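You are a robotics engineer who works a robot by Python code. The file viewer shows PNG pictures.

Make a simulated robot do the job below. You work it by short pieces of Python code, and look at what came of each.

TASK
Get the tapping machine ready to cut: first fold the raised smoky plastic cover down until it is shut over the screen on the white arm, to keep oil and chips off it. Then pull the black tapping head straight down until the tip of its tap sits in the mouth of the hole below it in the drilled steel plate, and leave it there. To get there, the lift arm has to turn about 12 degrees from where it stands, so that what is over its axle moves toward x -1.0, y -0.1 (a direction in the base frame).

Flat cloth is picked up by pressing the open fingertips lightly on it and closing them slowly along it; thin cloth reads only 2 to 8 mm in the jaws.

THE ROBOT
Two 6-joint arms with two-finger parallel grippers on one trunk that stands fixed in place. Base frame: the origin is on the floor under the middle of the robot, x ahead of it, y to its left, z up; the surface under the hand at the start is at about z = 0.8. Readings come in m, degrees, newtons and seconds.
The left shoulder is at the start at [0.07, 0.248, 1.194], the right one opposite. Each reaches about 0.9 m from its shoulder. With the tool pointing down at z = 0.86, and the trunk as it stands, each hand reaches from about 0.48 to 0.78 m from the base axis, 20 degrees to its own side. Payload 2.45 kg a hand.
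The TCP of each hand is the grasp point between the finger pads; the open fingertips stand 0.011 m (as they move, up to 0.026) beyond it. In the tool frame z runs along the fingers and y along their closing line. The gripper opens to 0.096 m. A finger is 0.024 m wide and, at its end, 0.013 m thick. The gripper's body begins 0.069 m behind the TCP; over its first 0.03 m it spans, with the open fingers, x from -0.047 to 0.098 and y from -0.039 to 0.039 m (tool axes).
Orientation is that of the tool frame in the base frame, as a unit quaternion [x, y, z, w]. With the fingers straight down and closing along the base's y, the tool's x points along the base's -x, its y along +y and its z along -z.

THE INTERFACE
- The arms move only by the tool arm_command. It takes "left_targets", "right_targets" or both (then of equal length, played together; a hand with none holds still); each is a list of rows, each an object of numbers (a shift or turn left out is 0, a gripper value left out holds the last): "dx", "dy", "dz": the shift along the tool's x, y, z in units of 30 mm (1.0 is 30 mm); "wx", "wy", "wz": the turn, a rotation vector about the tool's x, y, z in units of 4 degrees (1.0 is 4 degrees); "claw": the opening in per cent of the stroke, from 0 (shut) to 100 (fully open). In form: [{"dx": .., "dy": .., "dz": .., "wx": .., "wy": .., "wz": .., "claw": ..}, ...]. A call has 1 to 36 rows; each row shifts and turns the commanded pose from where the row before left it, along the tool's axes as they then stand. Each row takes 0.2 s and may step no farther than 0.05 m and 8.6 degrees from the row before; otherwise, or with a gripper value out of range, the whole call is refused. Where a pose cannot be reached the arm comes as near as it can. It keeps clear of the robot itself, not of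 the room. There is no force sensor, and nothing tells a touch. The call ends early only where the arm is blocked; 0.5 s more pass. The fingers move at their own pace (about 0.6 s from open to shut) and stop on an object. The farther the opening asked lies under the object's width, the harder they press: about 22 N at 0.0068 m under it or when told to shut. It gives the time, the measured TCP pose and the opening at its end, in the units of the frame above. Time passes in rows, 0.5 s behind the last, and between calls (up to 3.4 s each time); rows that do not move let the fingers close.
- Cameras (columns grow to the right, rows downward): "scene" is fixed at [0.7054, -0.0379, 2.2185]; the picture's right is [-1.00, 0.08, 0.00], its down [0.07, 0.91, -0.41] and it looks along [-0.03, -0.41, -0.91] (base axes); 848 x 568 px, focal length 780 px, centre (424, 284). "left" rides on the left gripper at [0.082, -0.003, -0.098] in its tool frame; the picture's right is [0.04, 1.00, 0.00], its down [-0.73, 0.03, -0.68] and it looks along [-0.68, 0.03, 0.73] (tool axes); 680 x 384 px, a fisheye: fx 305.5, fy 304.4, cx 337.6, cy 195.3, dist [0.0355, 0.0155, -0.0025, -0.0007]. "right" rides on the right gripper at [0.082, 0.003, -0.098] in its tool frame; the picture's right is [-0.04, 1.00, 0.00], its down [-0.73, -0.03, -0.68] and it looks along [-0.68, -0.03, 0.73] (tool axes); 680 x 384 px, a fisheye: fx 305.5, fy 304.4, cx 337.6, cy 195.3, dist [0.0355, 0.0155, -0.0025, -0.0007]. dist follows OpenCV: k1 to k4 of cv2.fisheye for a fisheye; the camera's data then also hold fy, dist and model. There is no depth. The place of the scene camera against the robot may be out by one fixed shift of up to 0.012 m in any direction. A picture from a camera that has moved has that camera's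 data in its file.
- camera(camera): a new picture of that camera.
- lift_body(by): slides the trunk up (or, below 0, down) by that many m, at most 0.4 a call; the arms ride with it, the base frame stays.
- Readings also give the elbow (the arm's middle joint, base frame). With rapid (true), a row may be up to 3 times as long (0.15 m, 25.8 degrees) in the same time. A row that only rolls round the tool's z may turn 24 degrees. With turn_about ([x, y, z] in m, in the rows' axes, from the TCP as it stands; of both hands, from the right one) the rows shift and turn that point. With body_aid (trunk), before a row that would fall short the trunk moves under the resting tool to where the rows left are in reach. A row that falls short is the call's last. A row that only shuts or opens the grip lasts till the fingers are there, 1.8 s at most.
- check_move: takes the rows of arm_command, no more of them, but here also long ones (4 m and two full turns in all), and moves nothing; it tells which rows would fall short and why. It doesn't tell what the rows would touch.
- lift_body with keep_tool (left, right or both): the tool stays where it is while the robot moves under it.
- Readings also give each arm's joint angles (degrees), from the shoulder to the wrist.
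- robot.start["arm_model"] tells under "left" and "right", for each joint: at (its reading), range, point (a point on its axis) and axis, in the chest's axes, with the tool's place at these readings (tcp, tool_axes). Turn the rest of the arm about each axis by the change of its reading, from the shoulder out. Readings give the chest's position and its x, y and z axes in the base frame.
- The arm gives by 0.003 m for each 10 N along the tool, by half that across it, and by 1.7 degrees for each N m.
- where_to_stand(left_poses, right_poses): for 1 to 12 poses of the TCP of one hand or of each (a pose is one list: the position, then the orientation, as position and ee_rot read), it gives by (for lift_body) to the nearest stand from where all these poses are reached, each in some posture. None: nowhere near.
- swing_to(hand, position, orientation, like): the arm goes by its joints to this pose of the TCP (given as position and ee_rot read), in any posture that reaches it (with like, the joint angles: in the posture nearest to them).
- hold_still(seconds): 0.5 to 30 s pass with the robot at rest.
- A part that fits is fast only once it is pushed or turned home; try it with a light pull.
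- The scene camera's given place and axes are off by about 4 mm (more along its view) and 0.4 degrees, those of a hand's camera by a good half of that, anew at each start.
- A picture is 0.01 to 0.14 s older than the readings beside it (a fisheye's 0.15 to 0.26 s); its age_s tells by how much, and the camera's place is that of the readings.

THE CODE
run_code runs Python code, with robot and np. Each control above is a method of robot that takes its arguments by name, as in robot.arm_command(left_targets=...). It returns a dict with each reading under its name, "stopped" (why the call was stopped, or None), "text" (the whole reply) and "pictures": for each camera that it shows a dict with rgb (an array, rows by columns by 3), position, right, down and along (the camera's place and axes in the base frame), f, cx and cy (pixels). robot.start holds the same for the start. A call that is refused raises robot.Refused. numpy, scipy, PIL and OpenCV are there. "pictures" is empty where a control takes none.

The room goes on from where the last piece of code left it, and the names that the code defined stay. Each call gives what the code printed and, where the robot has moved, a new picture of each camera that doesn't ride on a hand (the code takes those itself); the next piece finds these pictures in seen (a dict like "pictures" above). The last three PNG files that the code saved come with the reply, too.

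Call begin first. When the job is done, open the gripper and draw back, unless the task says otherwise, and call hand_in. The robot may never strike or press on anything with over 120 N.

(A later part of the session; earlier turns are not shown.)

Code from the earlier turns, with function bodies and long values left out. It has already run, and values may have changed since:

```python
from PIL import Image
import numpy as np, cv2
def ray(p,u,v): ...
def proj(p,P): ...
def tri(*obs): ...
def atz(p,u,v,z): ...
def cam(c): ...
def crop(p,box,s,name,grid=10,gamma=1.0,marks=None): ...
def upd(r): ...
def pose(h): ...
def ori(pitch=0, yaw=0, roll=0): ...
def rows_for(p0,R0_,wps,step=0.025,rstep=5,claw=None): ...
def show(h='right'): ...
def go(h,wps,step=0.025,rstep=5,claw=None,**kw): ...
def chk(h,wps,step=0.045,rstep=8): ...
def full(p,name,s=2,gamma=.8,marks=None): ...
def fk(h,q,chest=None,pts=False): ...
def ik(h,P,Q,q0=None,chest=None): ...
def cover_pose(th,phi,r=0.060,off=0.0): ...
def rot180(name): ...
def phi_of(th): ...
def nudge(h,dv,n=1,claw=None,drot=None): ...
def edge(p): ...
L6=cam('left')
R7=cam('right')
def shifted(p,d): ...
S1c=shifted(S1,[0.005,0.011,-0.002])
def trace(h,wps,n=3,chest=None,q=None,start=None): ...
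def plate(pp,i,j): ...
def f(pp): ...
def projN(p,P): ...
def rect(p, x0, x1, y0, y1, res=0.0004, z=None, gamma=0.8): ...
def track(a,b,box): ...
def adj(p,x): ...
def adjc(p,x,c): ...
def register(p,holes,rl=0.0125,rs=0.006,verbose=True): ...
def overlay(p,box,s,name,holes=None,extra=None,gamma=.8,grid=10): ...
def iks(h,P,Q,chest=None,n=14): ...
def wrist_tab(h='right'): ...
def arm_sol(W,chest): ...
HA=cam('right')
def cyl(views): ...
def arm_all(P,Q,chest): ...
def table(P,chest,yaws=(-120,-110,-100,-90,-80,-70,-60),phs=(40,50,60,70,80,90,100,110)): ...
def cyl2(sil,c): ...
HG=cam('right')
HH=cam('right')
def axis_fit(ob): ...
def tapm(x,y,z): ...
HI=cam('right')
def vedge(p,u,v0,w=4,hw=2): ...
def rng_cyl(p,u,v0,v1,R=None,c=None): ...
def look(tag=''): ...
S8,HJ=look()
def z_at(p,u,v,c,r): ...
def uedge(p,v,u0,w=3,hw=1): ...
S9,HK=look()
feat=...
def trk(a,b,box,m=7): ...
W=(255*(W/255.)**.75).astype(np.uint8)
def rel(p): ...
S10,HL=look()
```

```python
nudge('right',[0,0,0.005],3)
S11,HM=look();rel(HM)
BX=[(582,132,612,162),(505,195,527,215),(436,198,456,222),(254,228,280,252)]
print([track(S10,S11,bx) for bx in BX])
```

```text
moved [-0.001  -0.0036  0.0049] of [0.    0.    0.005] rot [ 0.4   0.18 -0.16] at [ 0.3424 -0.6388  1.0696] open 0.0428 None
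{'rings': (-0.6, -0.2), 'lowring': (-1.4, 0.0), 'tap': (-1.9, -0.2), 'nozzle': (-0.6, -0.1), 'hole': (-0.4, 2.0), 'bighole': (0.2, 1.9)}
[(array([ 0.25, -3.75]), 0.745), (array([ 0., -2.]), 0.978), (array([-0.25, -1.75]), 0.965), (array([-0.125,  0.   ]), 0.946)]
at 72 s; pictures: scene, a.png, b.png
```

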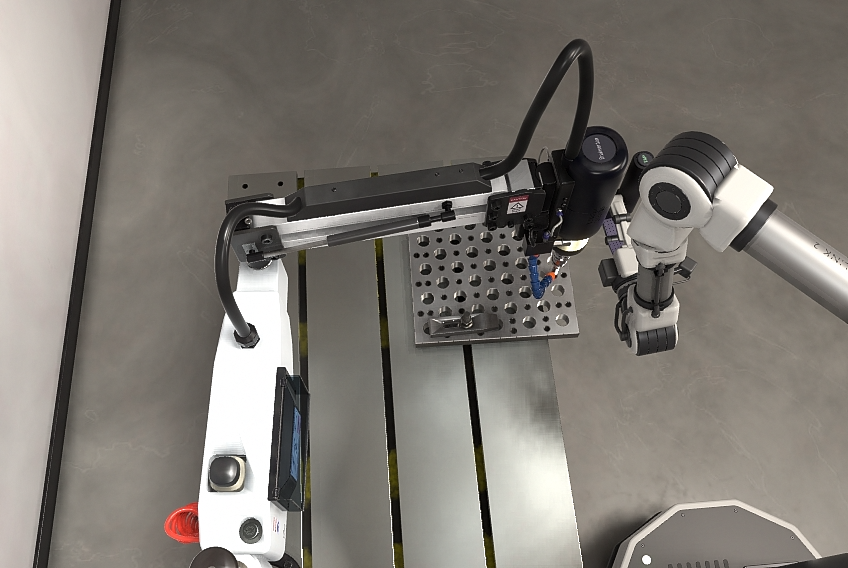

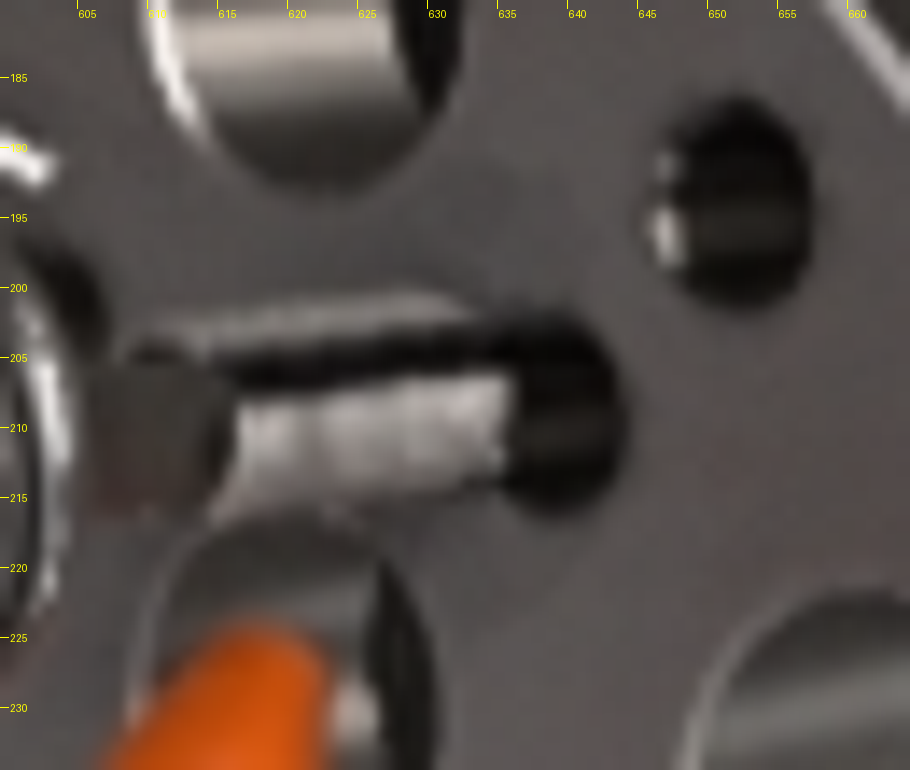

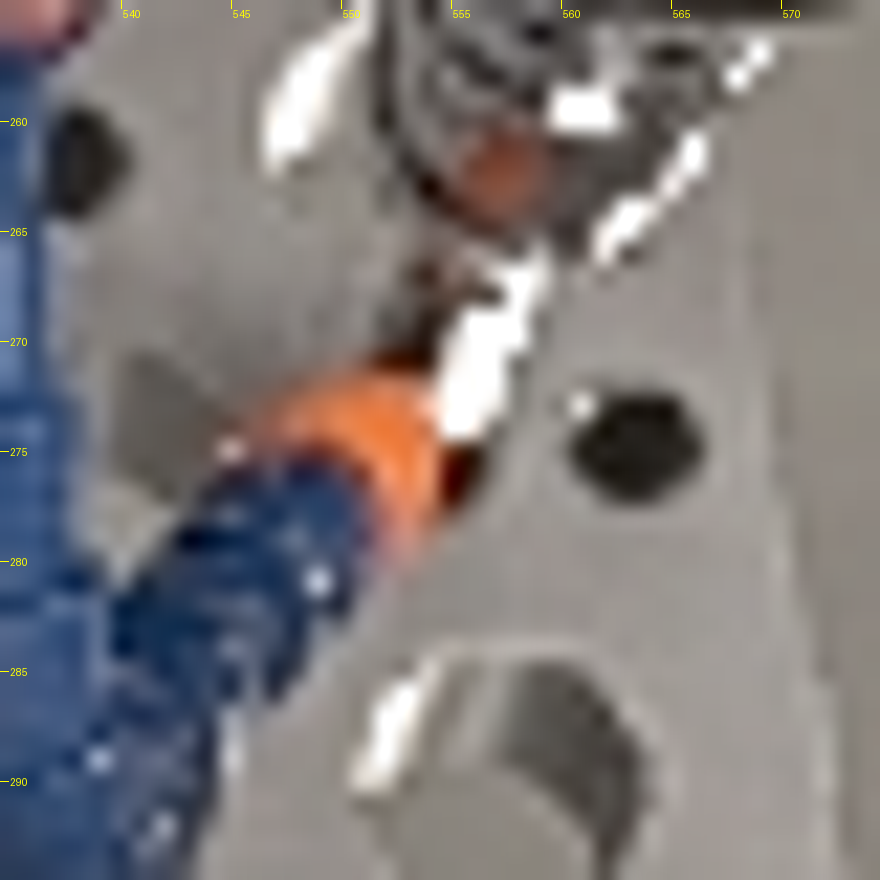

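```python
def gap(p):
    ht=trk(HI,p,feat['hole'],m=12);tp=trk(HI,p,feat['tap'])
    hu,hv=638.7+ht[0],207.5+ht[1]
    print('hole c',round(hu,1),round(hv,1),'tap shift',tp,'rings',trk(HI,p,feat['rings']),'gap px',round(644.5+ht[0]-(637.9+tp[0]),1),'lateral px',round(hv-(207.4+tp[1]),1))
nudge('right',[-0.0003,0.0015,-0.005],3)
S12,HN=look();gap(HM);gap(HN)
print([track(S11,S12,bx) for bx in BX])
```

```text
moved [-0.0011  0.0036 -0.0035] of [-0.0003  0.0015 -0.005 ] rot [-0.07 -0.24 -0.09] at [ 0.3413 -0.6352  1.0661] open 0.0428 None
hole c 638.3 209.5 tap shift [-1.9 -0.2] rings [-0.6 -0.2] gap px 8.1 lateral px 2.3
hole c 635.4 207.6 tap shift [-1.3 -0.1] rings [ 0.  -0.2] gap px 4.6 lateral px 0.3
[(array([-0.25,  3.  ]), 0.798), (array([-0.125,  2.   ]), 0.981), (array([0.   , 1.625]), 0.963), (array([-0.125,  0.125]), 0.947)]
at 74 s; pictures: scene, a.png, b.png
```

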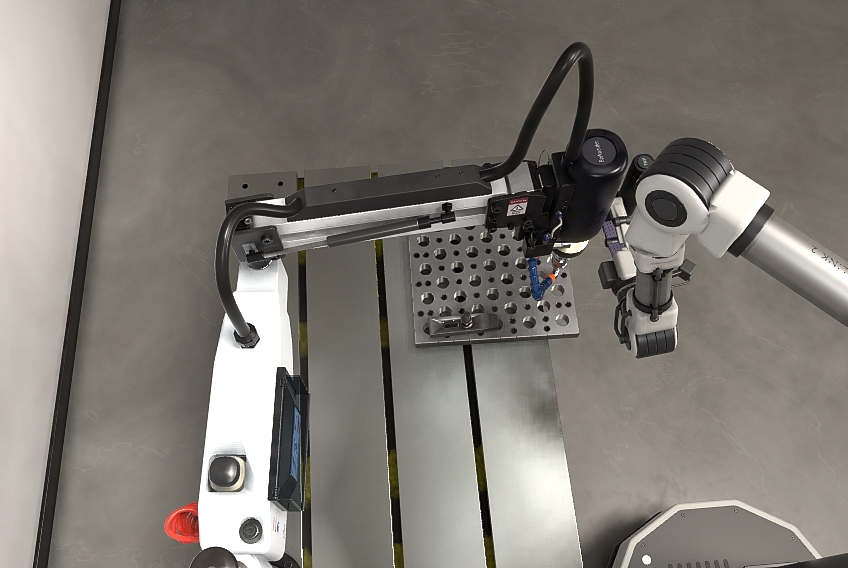

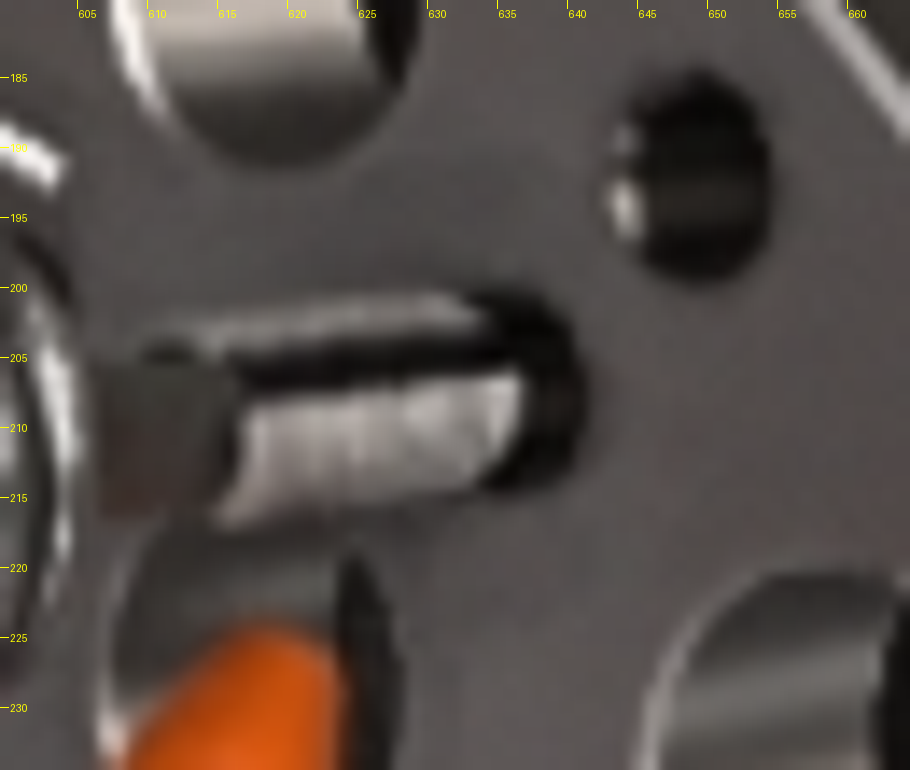

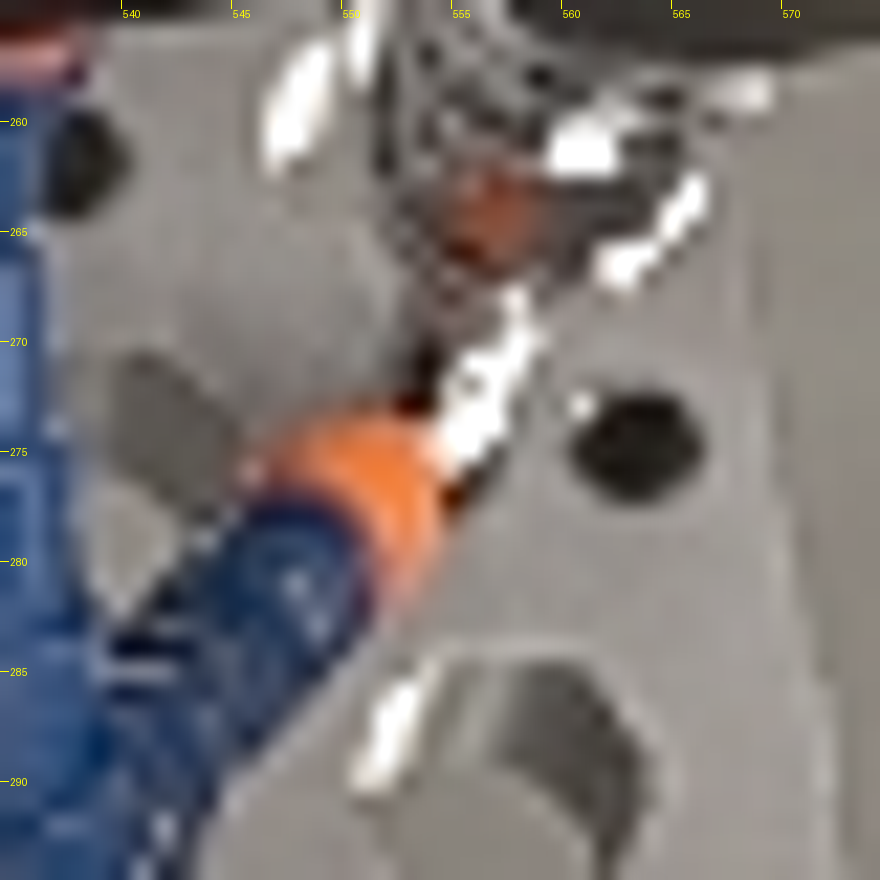

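```python
nudge('right',[0,0.0002,-0.003],3)
S13,HO=look();gap(HO)
print([track(S12,S13,bx) for bx in BX])
```

```text
moved [ 0.0006 -0.0001 -0.0039] of [ 0.      0.0002 -0.003 ] rot [-0.08 -0.    0.  ] at [ 0.3419 -0.6353  1.0622] open 0.0423 None
hole c 633.1 207.9 tap shift [-0.8  0.4] rings [0.4 0.2] gap px 1.8 lateral px 0.1
[(array([-0.875,  1.875]), 0.847), (array([-0.375,  1.375]), 0.895), (array([0., 1.]), 0.983), (array([0., 0.]), 0.978)]
at 75 s; pictures: scene, a.png, b.png
```

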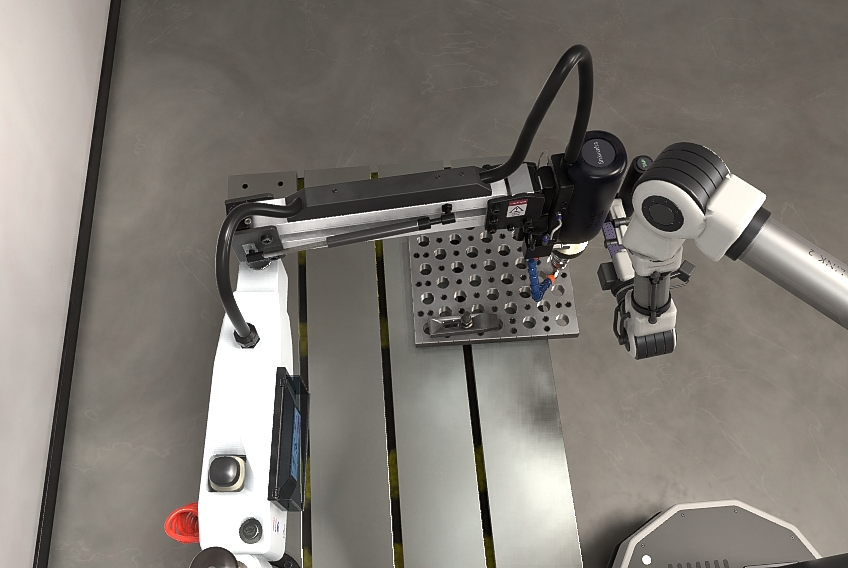

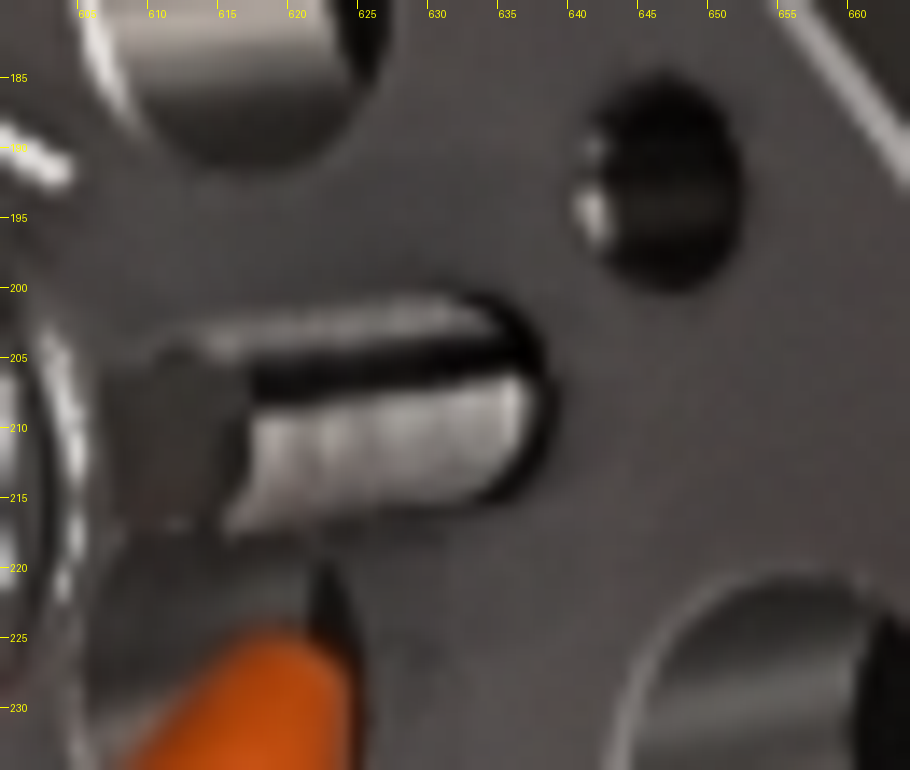

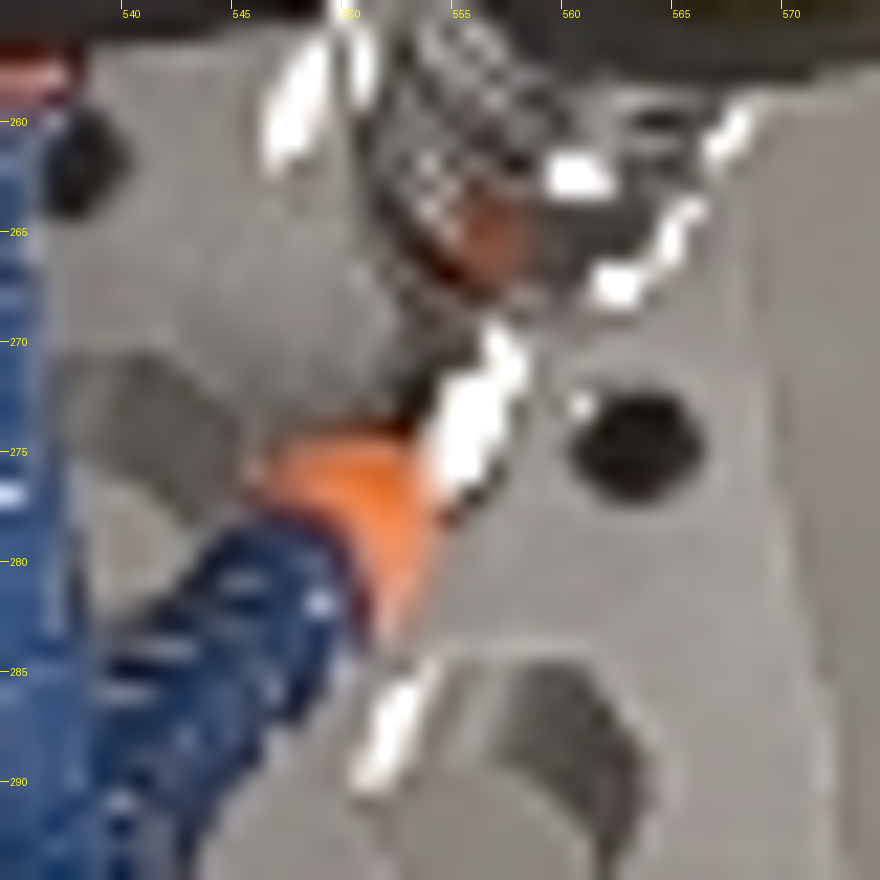

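```python
nudge('right',[0,0,-0.0025],3)
S14,HP=look();gap(HP)
print([track(S13,S14,bx) for bx in BX])
```

```text
moved [-0.0001 -0.0009 -0.0008] of [ 0.      0.     -0.0025] rot [-0.09  0.08  0.08] at [ 0.3418 -0.6362  1.0614] open 0.0423 None
hole c 632.9 208.0 tap shift [-0.6  0.5] rings [0.6 0.4] gap px 1.4 lateral px 0.1
[(array([0.   , 0.125]), 0.855), (array([0.   , 0.125]), 0.956), (array([0.   , 0.125]), 0.981), (array([0., 0.]), 0.985)]
at 76 s; pictures: scene, a.png, b.png
```

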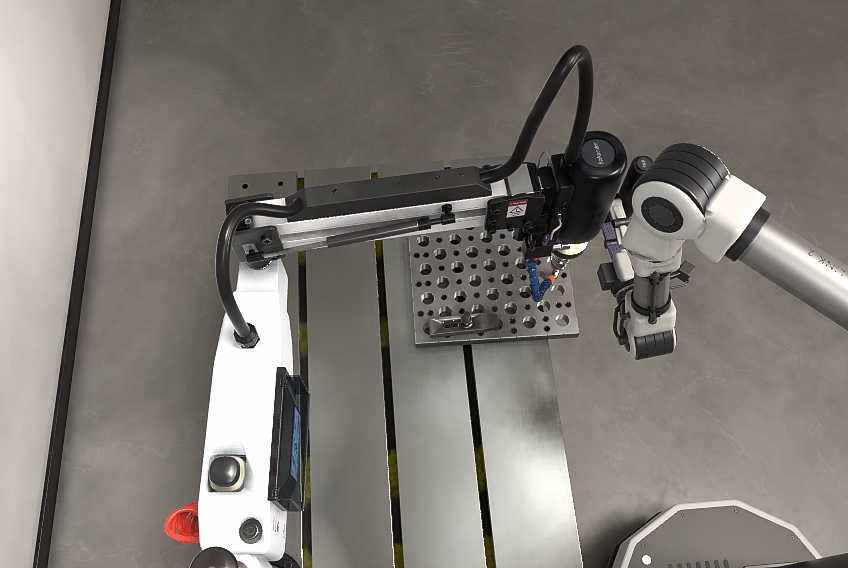

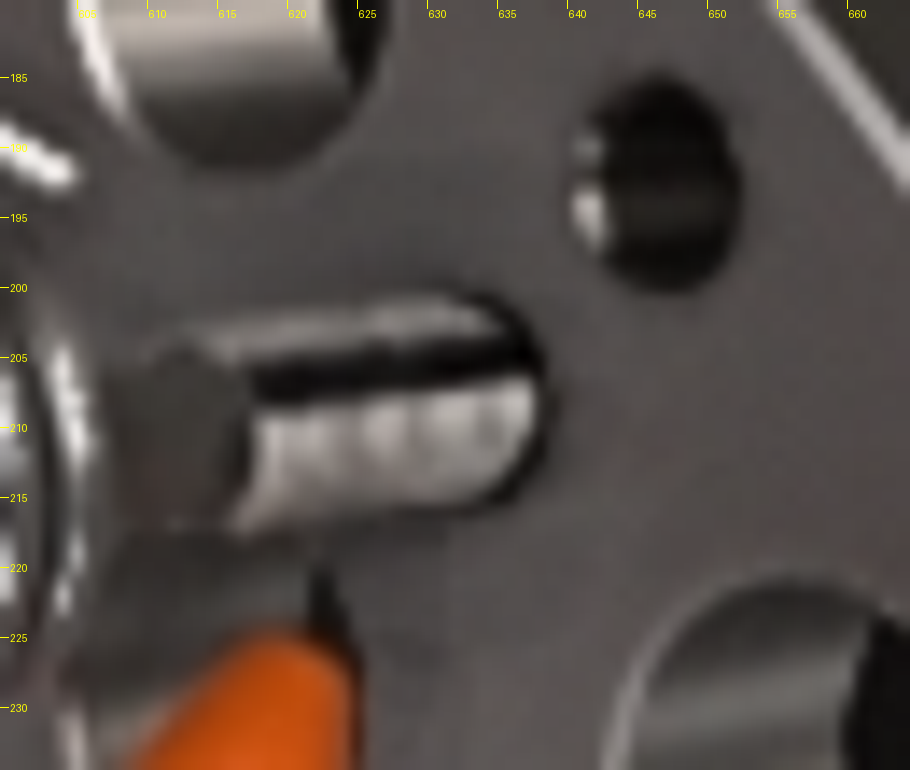

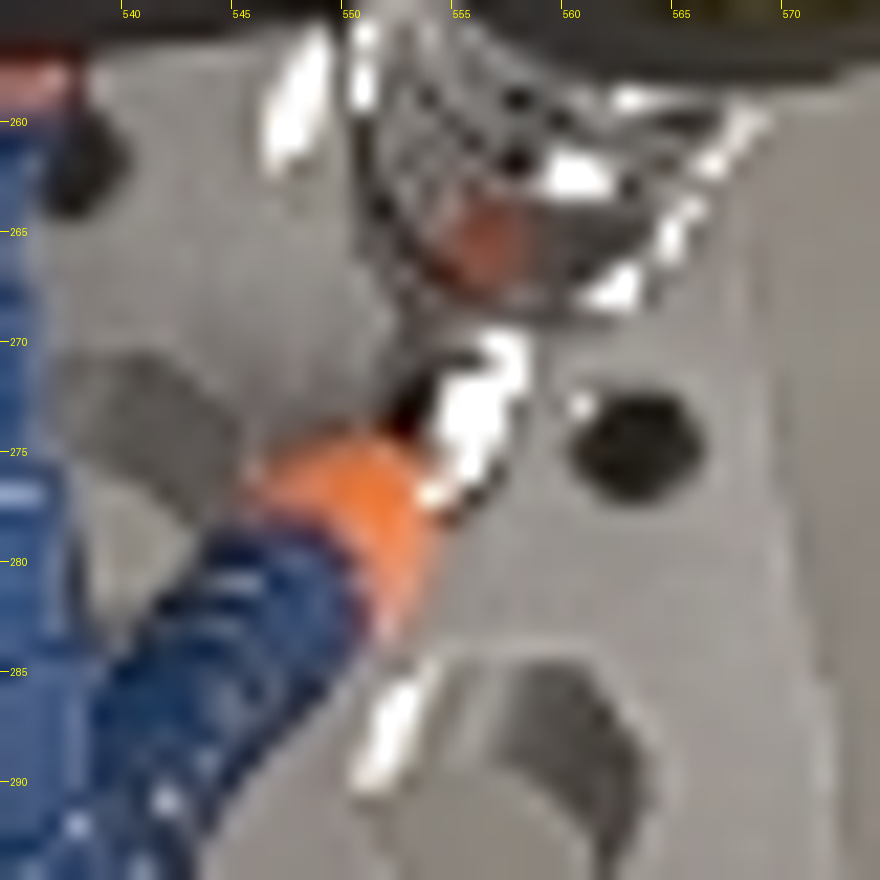

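```python
wp=[([0.72,0.0,1.22],ori(45,-80)),([0.68,-0.08,1.20],ori(48,-90))]
trace('left',wp,n=1);chk('left',wp)
wp2=wp+[([0.55,-0.08,1.05],ori(48,-90)),([0.45,-0.10,0.93],ori(45,-90))]
trace('left',wp2,n=1);chk('left',wp2)
```

```text
[0.72 0.   1.22] [ 118.1  -10.4    0.    57.9   58.7  -58.2 -102.4] 0.0 el [0.41 0.18 1.5 ] wr [0.69 0.14 1.37] cam [0.7  0.13 1.23]
[ 0.68 -0.08  1.2 ] [ 116.1  -17.7    0.    57.6   65.3  -61.5 -109.1] 0.0 el [0.41 0.13 1.48] wr [0.68 0.07 1.34] cam [0.68 0.05 1.2 ]
5 every row is in reach
[0.72 0.   1.22] [ 118.1  -10.4    0.    57.9   58.7  -58.2 -102.4] 0.0 el [0.41 0.18 1.5 ] wr [0.69 0.14 1.37] cam [0.7  0.13 1.23]
[ 0.68 -0.08  1.2 ] [ 116.1  -17.7    0.    57.6   65.3  -61.5 -109.1] 0.0 el [0.41 0.13 1.48] wr [0.68 0.07 1.34] cam [0.68 0.05 1.2 ]
[ 0.55 -0.08  1.05] [ 112.3  -23.     0.    87.5   91.9  -54.9 -147.7] 0.0652 el [0.4  0.1  1.45] wr [0.56 0.08 1.18] cam [0.55 0.05 1.05]
[ 0.45 -0.1   0.93] [  94.2  -23.     0.    88.3  101.9  -57.7 -168.4] 0.2755 el [0.42 0.1  1.34] wr [0.48 0.08 1.04] cam [0.45 0.03 0.94]
14 left hand would fall short: row 8, 9, 10, 11, 12, 13, 14 (row 8: the arm would meet the robot's body; short by 0.016 m and 0.0 degrees; no clear posture reaches the last pose from here; it does with the tool turned by [-30.0, 0.0, 0.0] degrees about the base axes; with body_aid the robot looks for a place from which the rows are in reach)
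at 76 s; pictures: scene
```

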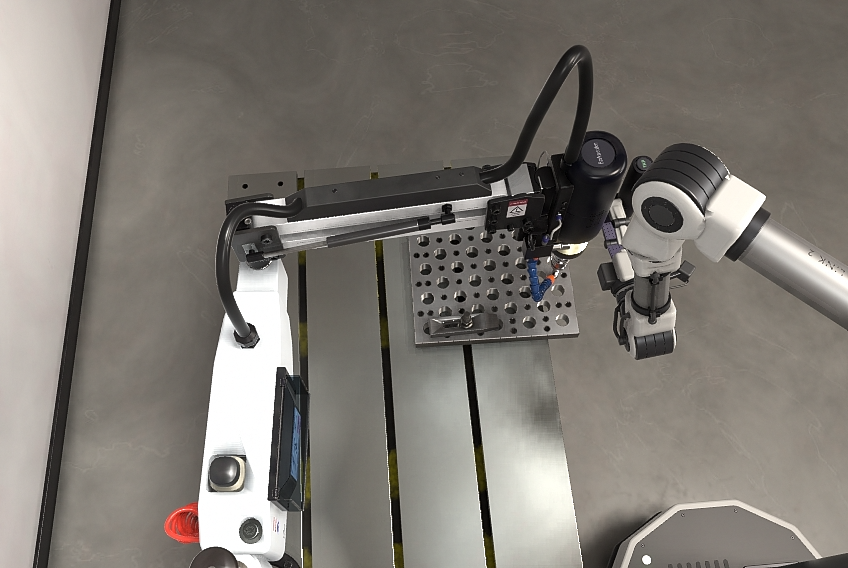

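```python
go('left',[([0.72,0.0,1.22],ori(42,-80)),([0.70,-0.07,1.19],ori(40,-92))],step=0.012,rstep=2.5)
robot.hold_still(seconds=.6)
L7=cam('left');full(L7,'c.png')
S15,HQ=look();gap(HQ);show()
```

```text
left [ 0.7011 -0.07    1.1904] z [-0.024 -0.638 -0.769] x [ 0.024  0.769 -0.639] open 0.096 q [112.0, -17.6, 0.0, 46.3, 51.7, -63.7, -98.7] elbow [0.4161, 0.1337, 1.4533] chest [0.0061, -0.0024, 1.3483] stopped None
 err [0.0011 0.     0.0004] [0.31 0.15 0.05]
hole c 632.7 207.6 tap shift [-0.2  0.3] rings [0.6 0.2] gap px 0.8 lateral px -0.1
right [ 0.342 -0.636  1.061] z [ 0.085 -0.996 -0.041] x [-0.996 -0.085  0.004] open 0.0423 q [101.5, 43.3, 0.0, 117.0, -135.3, -106.7, 97.3] elbow [0.3453, -0.5086, 1.3727] chest [0.0061, -0.0024, 1.3483] stopped None
at 80 s; pictures: scene, c.png, a.png, b.png
```

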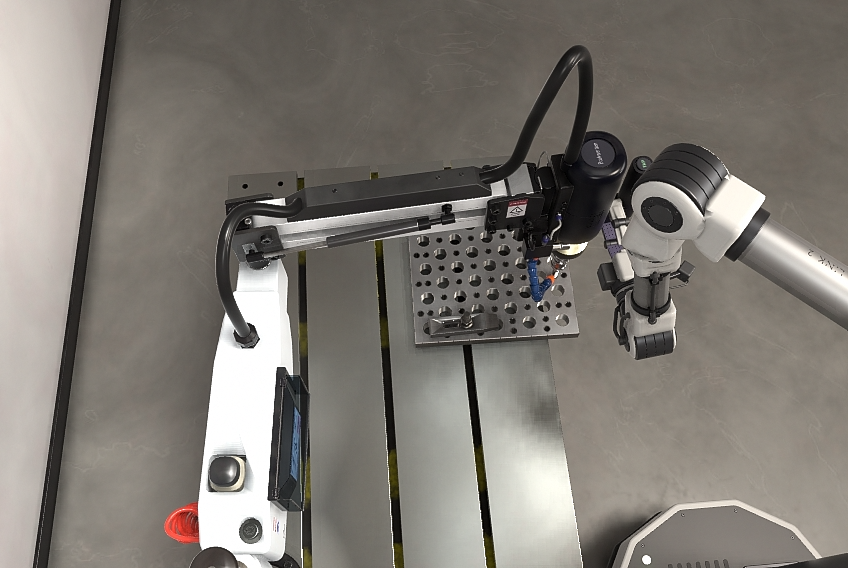

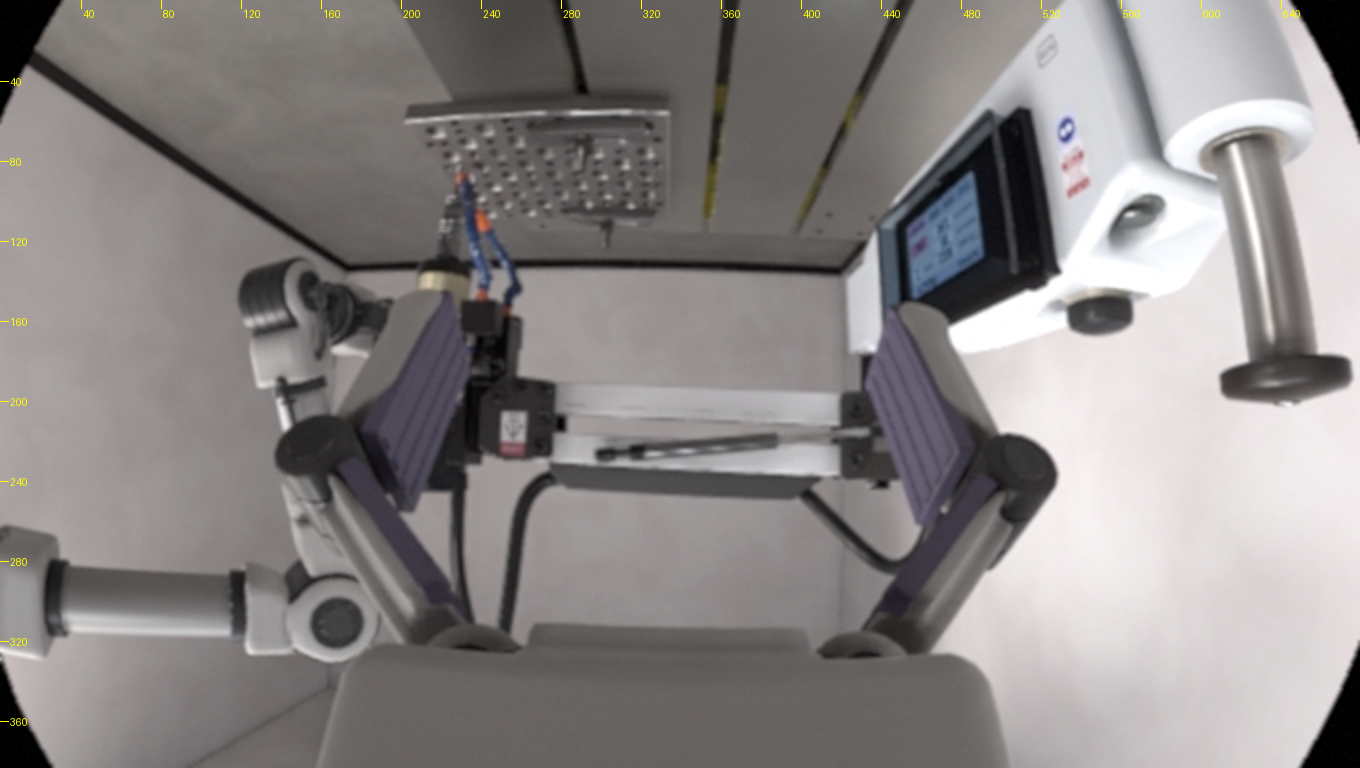

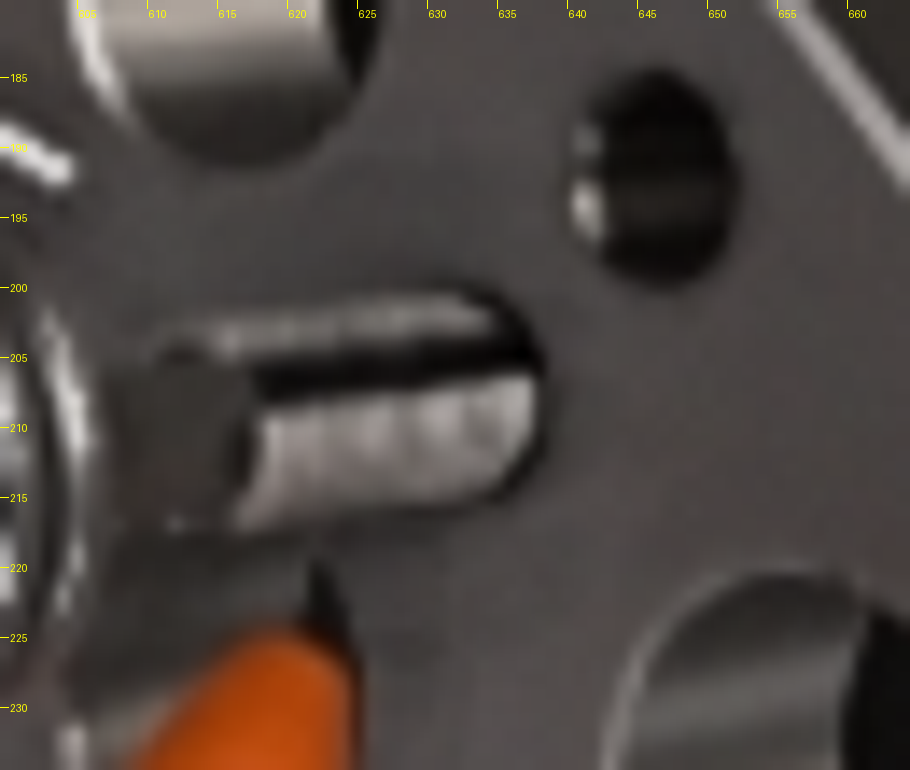

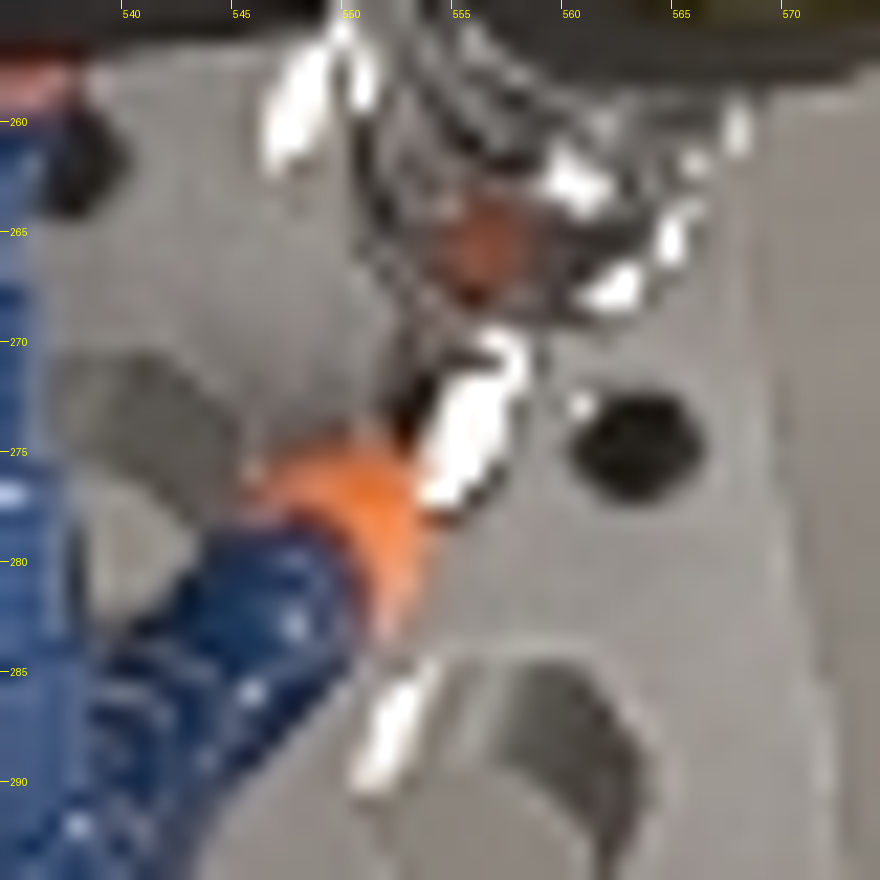

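```python
def side(p,A,B,res=0.0006,s0=-0.06,s1=0.45,z0=1.08,z1=1.32,gamma=.9):
    A=np.array(A);e=np.array(B)-A;e/=np.linalg.norm(e)
    Sg,Z=np.meshgrid(np.arange(s0,s1,res),np.arange(z1,z0,-res))
    P=np.dstack([A[0]+Sg*e[0],A[1]+Sg*e[1],Z]);uv=projN(p,P).astype(np.float32)
    a=cv2.remap(p['rgb'],uv[...,0],uv[...,1],cv2.INTER_CUBIC);return (255*(a/255.)**gamma).astype(np.uint8)
print('base bolt top',tri((S1c,259,240),(L6,282,246),(R7,104.5,341)))
A1,B1=(0.907,-0.590),(0.573,-0.622)
A2,B2=(0.897,-0.589),(0.561,-0.614)
ims=[side(L6,A1,B1),side(R7,A1,B1),side(HA,A1,B1),side(L7,A2,B2)]
W=np.vstack([np.hstack(ims[:2]),np.hstack(ims[2:])]);Image.fromarray(W).save('a.png')
crop(L7,(230,170,460,260),6,'b.png',gamma=.7)
```

```text
base bolt top (array([ 0.9073, -0.5807,  1.1984]), [0.0031, 0.0015, 0.0025])
at 80 s; pictures: a.png, b.png
```

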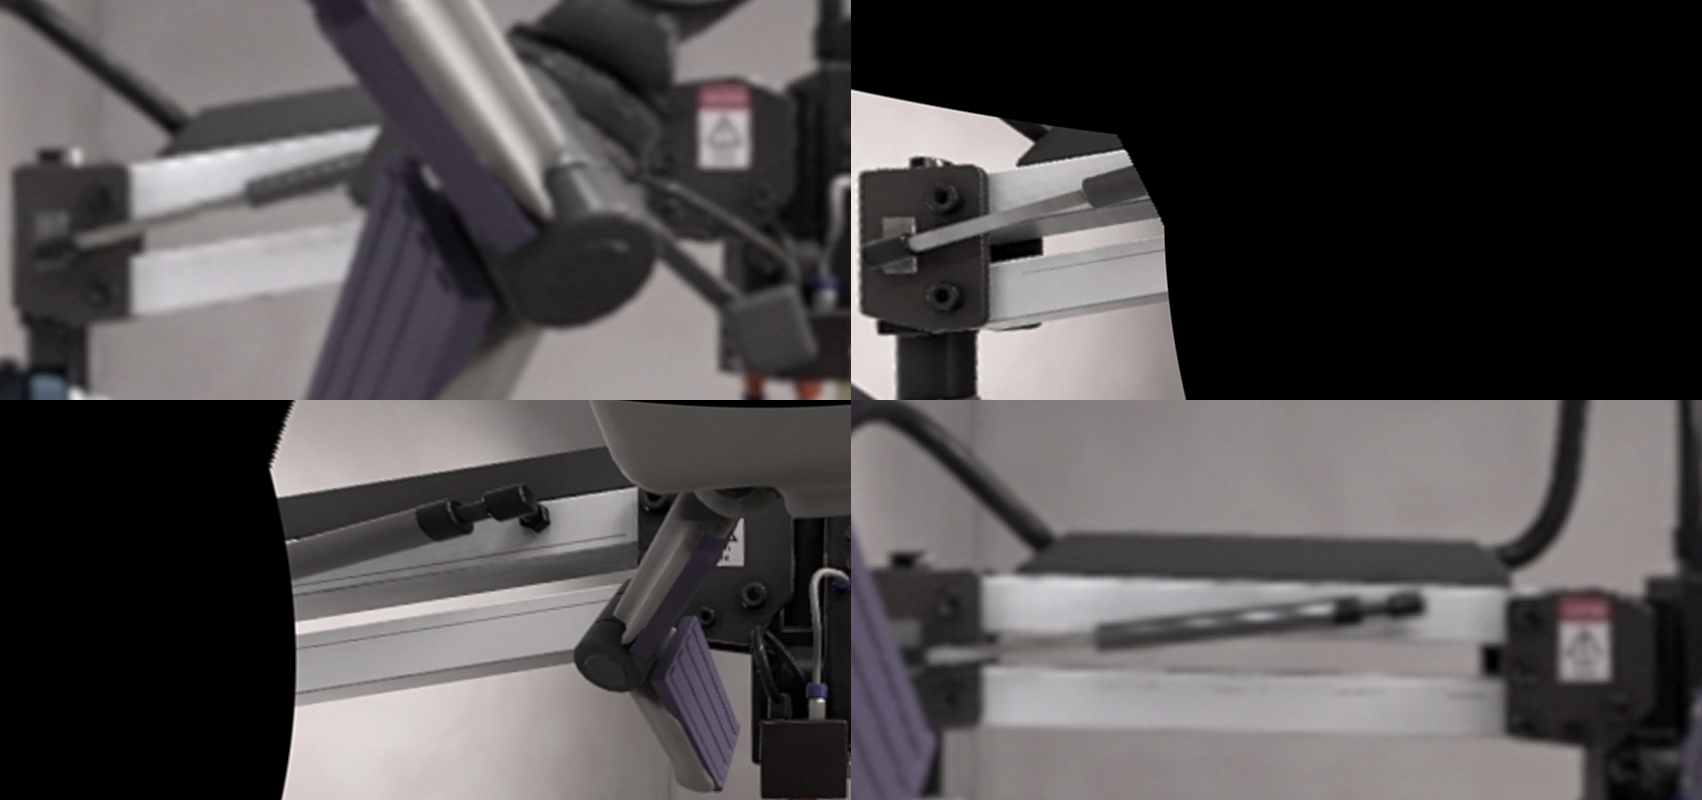

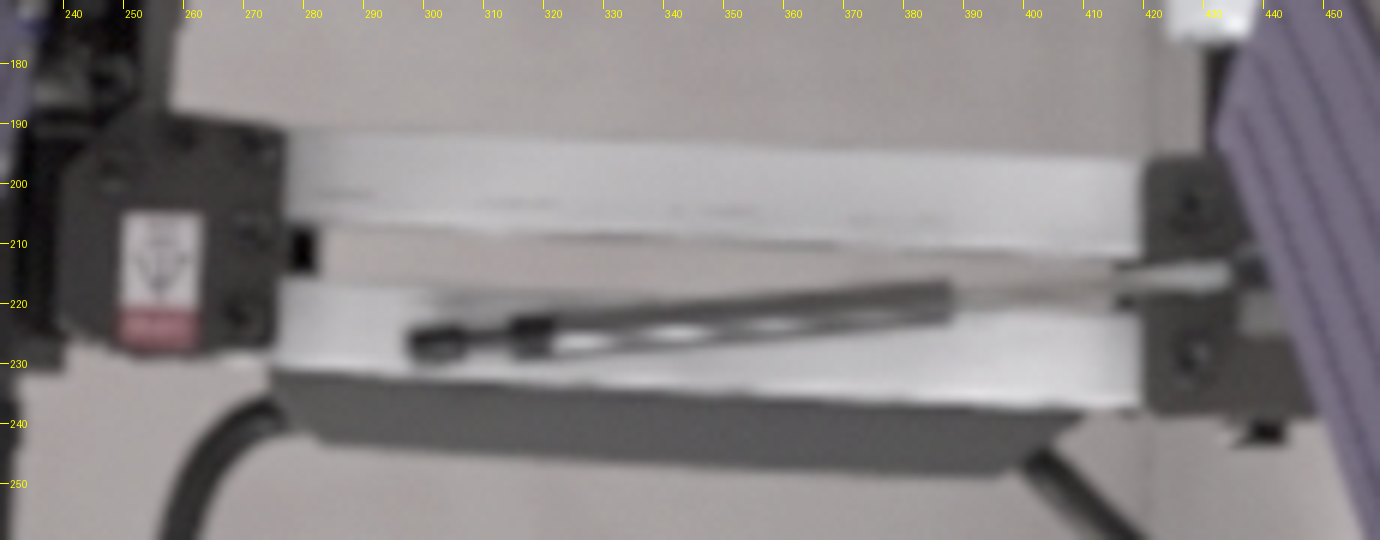

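```python
nudge('right',[0,0,-0.003],3)
S16,HR=look();gap(HR)
print([track(S15,S16,bx) for bx in BX])
```

```text
moved [-0.0004  0.0014 -0.0013] of [ 0.     0.    -0.003] rot [-0.15 -0.17 -0.  ] at [ 0.3416 -0.6346  1.0597] open 0.0423 None
hole c 631.5 207.7 tap shift [0.2 0. ] rings [0.8 0.3] gap px -0.8 lateral px 0.3
[(array([-0.125,  1.   ]), 0.986), (array([0.   , 0.875]), 0.963), (array([0.  , 0.75]), 0.967), (array([0.125, 0.   ]), 0.961)]
at 82 s; pictures: scene, a.png, b.png
```

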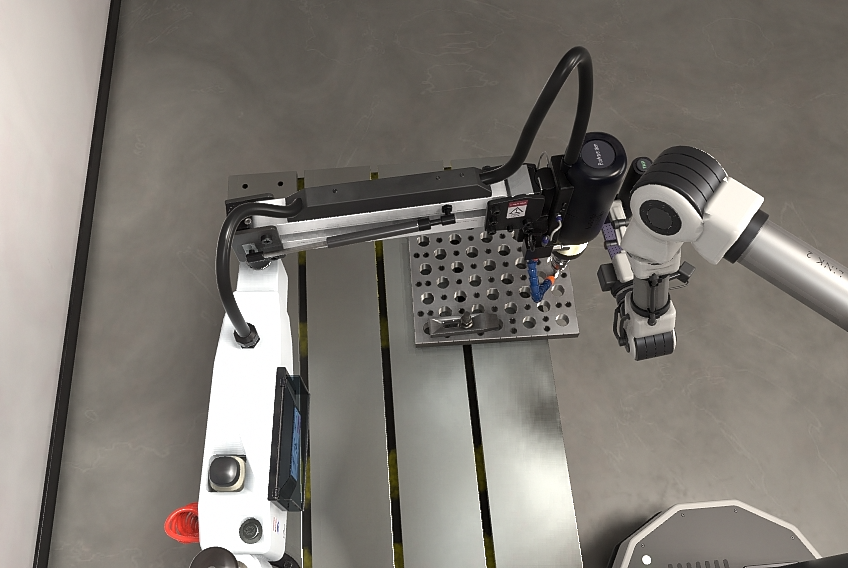

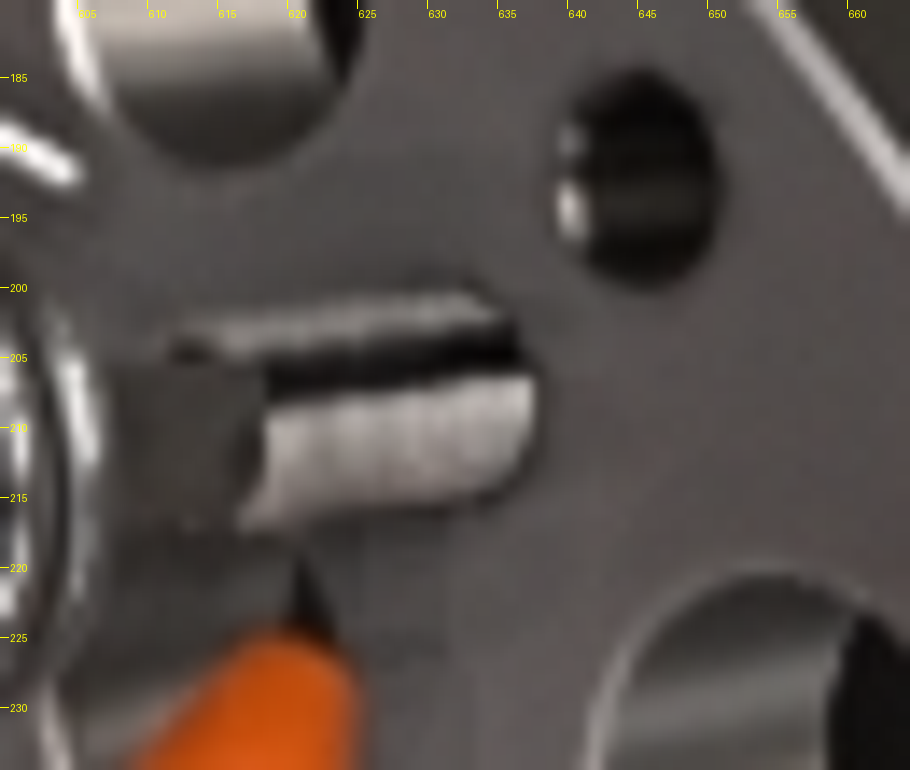

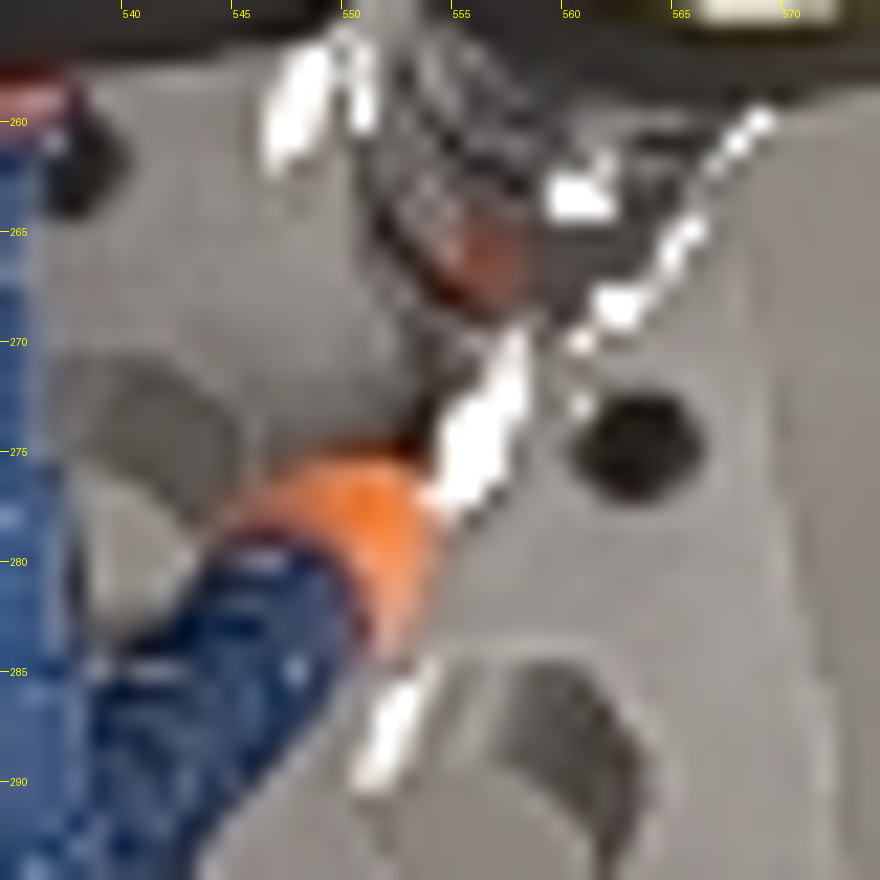

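```python
nudge('right',[0.0003,-0.0003,-0.003],3)
S17,HS=look();gap(HS)
print([track(S16,S17,bx) for bx in BX])
```

```text
moved [ 0.0006  0.0008 -0.0006] of [ 0.0003 -0.0003 -0.003 ] rot [-0.4  -0.1   0.08] at [ 0.3422 -0.6338  1.0591] open 0.0423 None
hole c 631.9 208.5 tap shift [0.8 0.9] rings [1.2 1.1] gap px -1.0 lateral px 0.2
[(array([0.25 , 0.125]), 0.856), (array([0.125, 0.125]), 0.946), (array([0.125, 0.125]), 0.977), (array([0., 0.]), 0.975)]
at 83 s; pictures: scene, a.png, b.png
```

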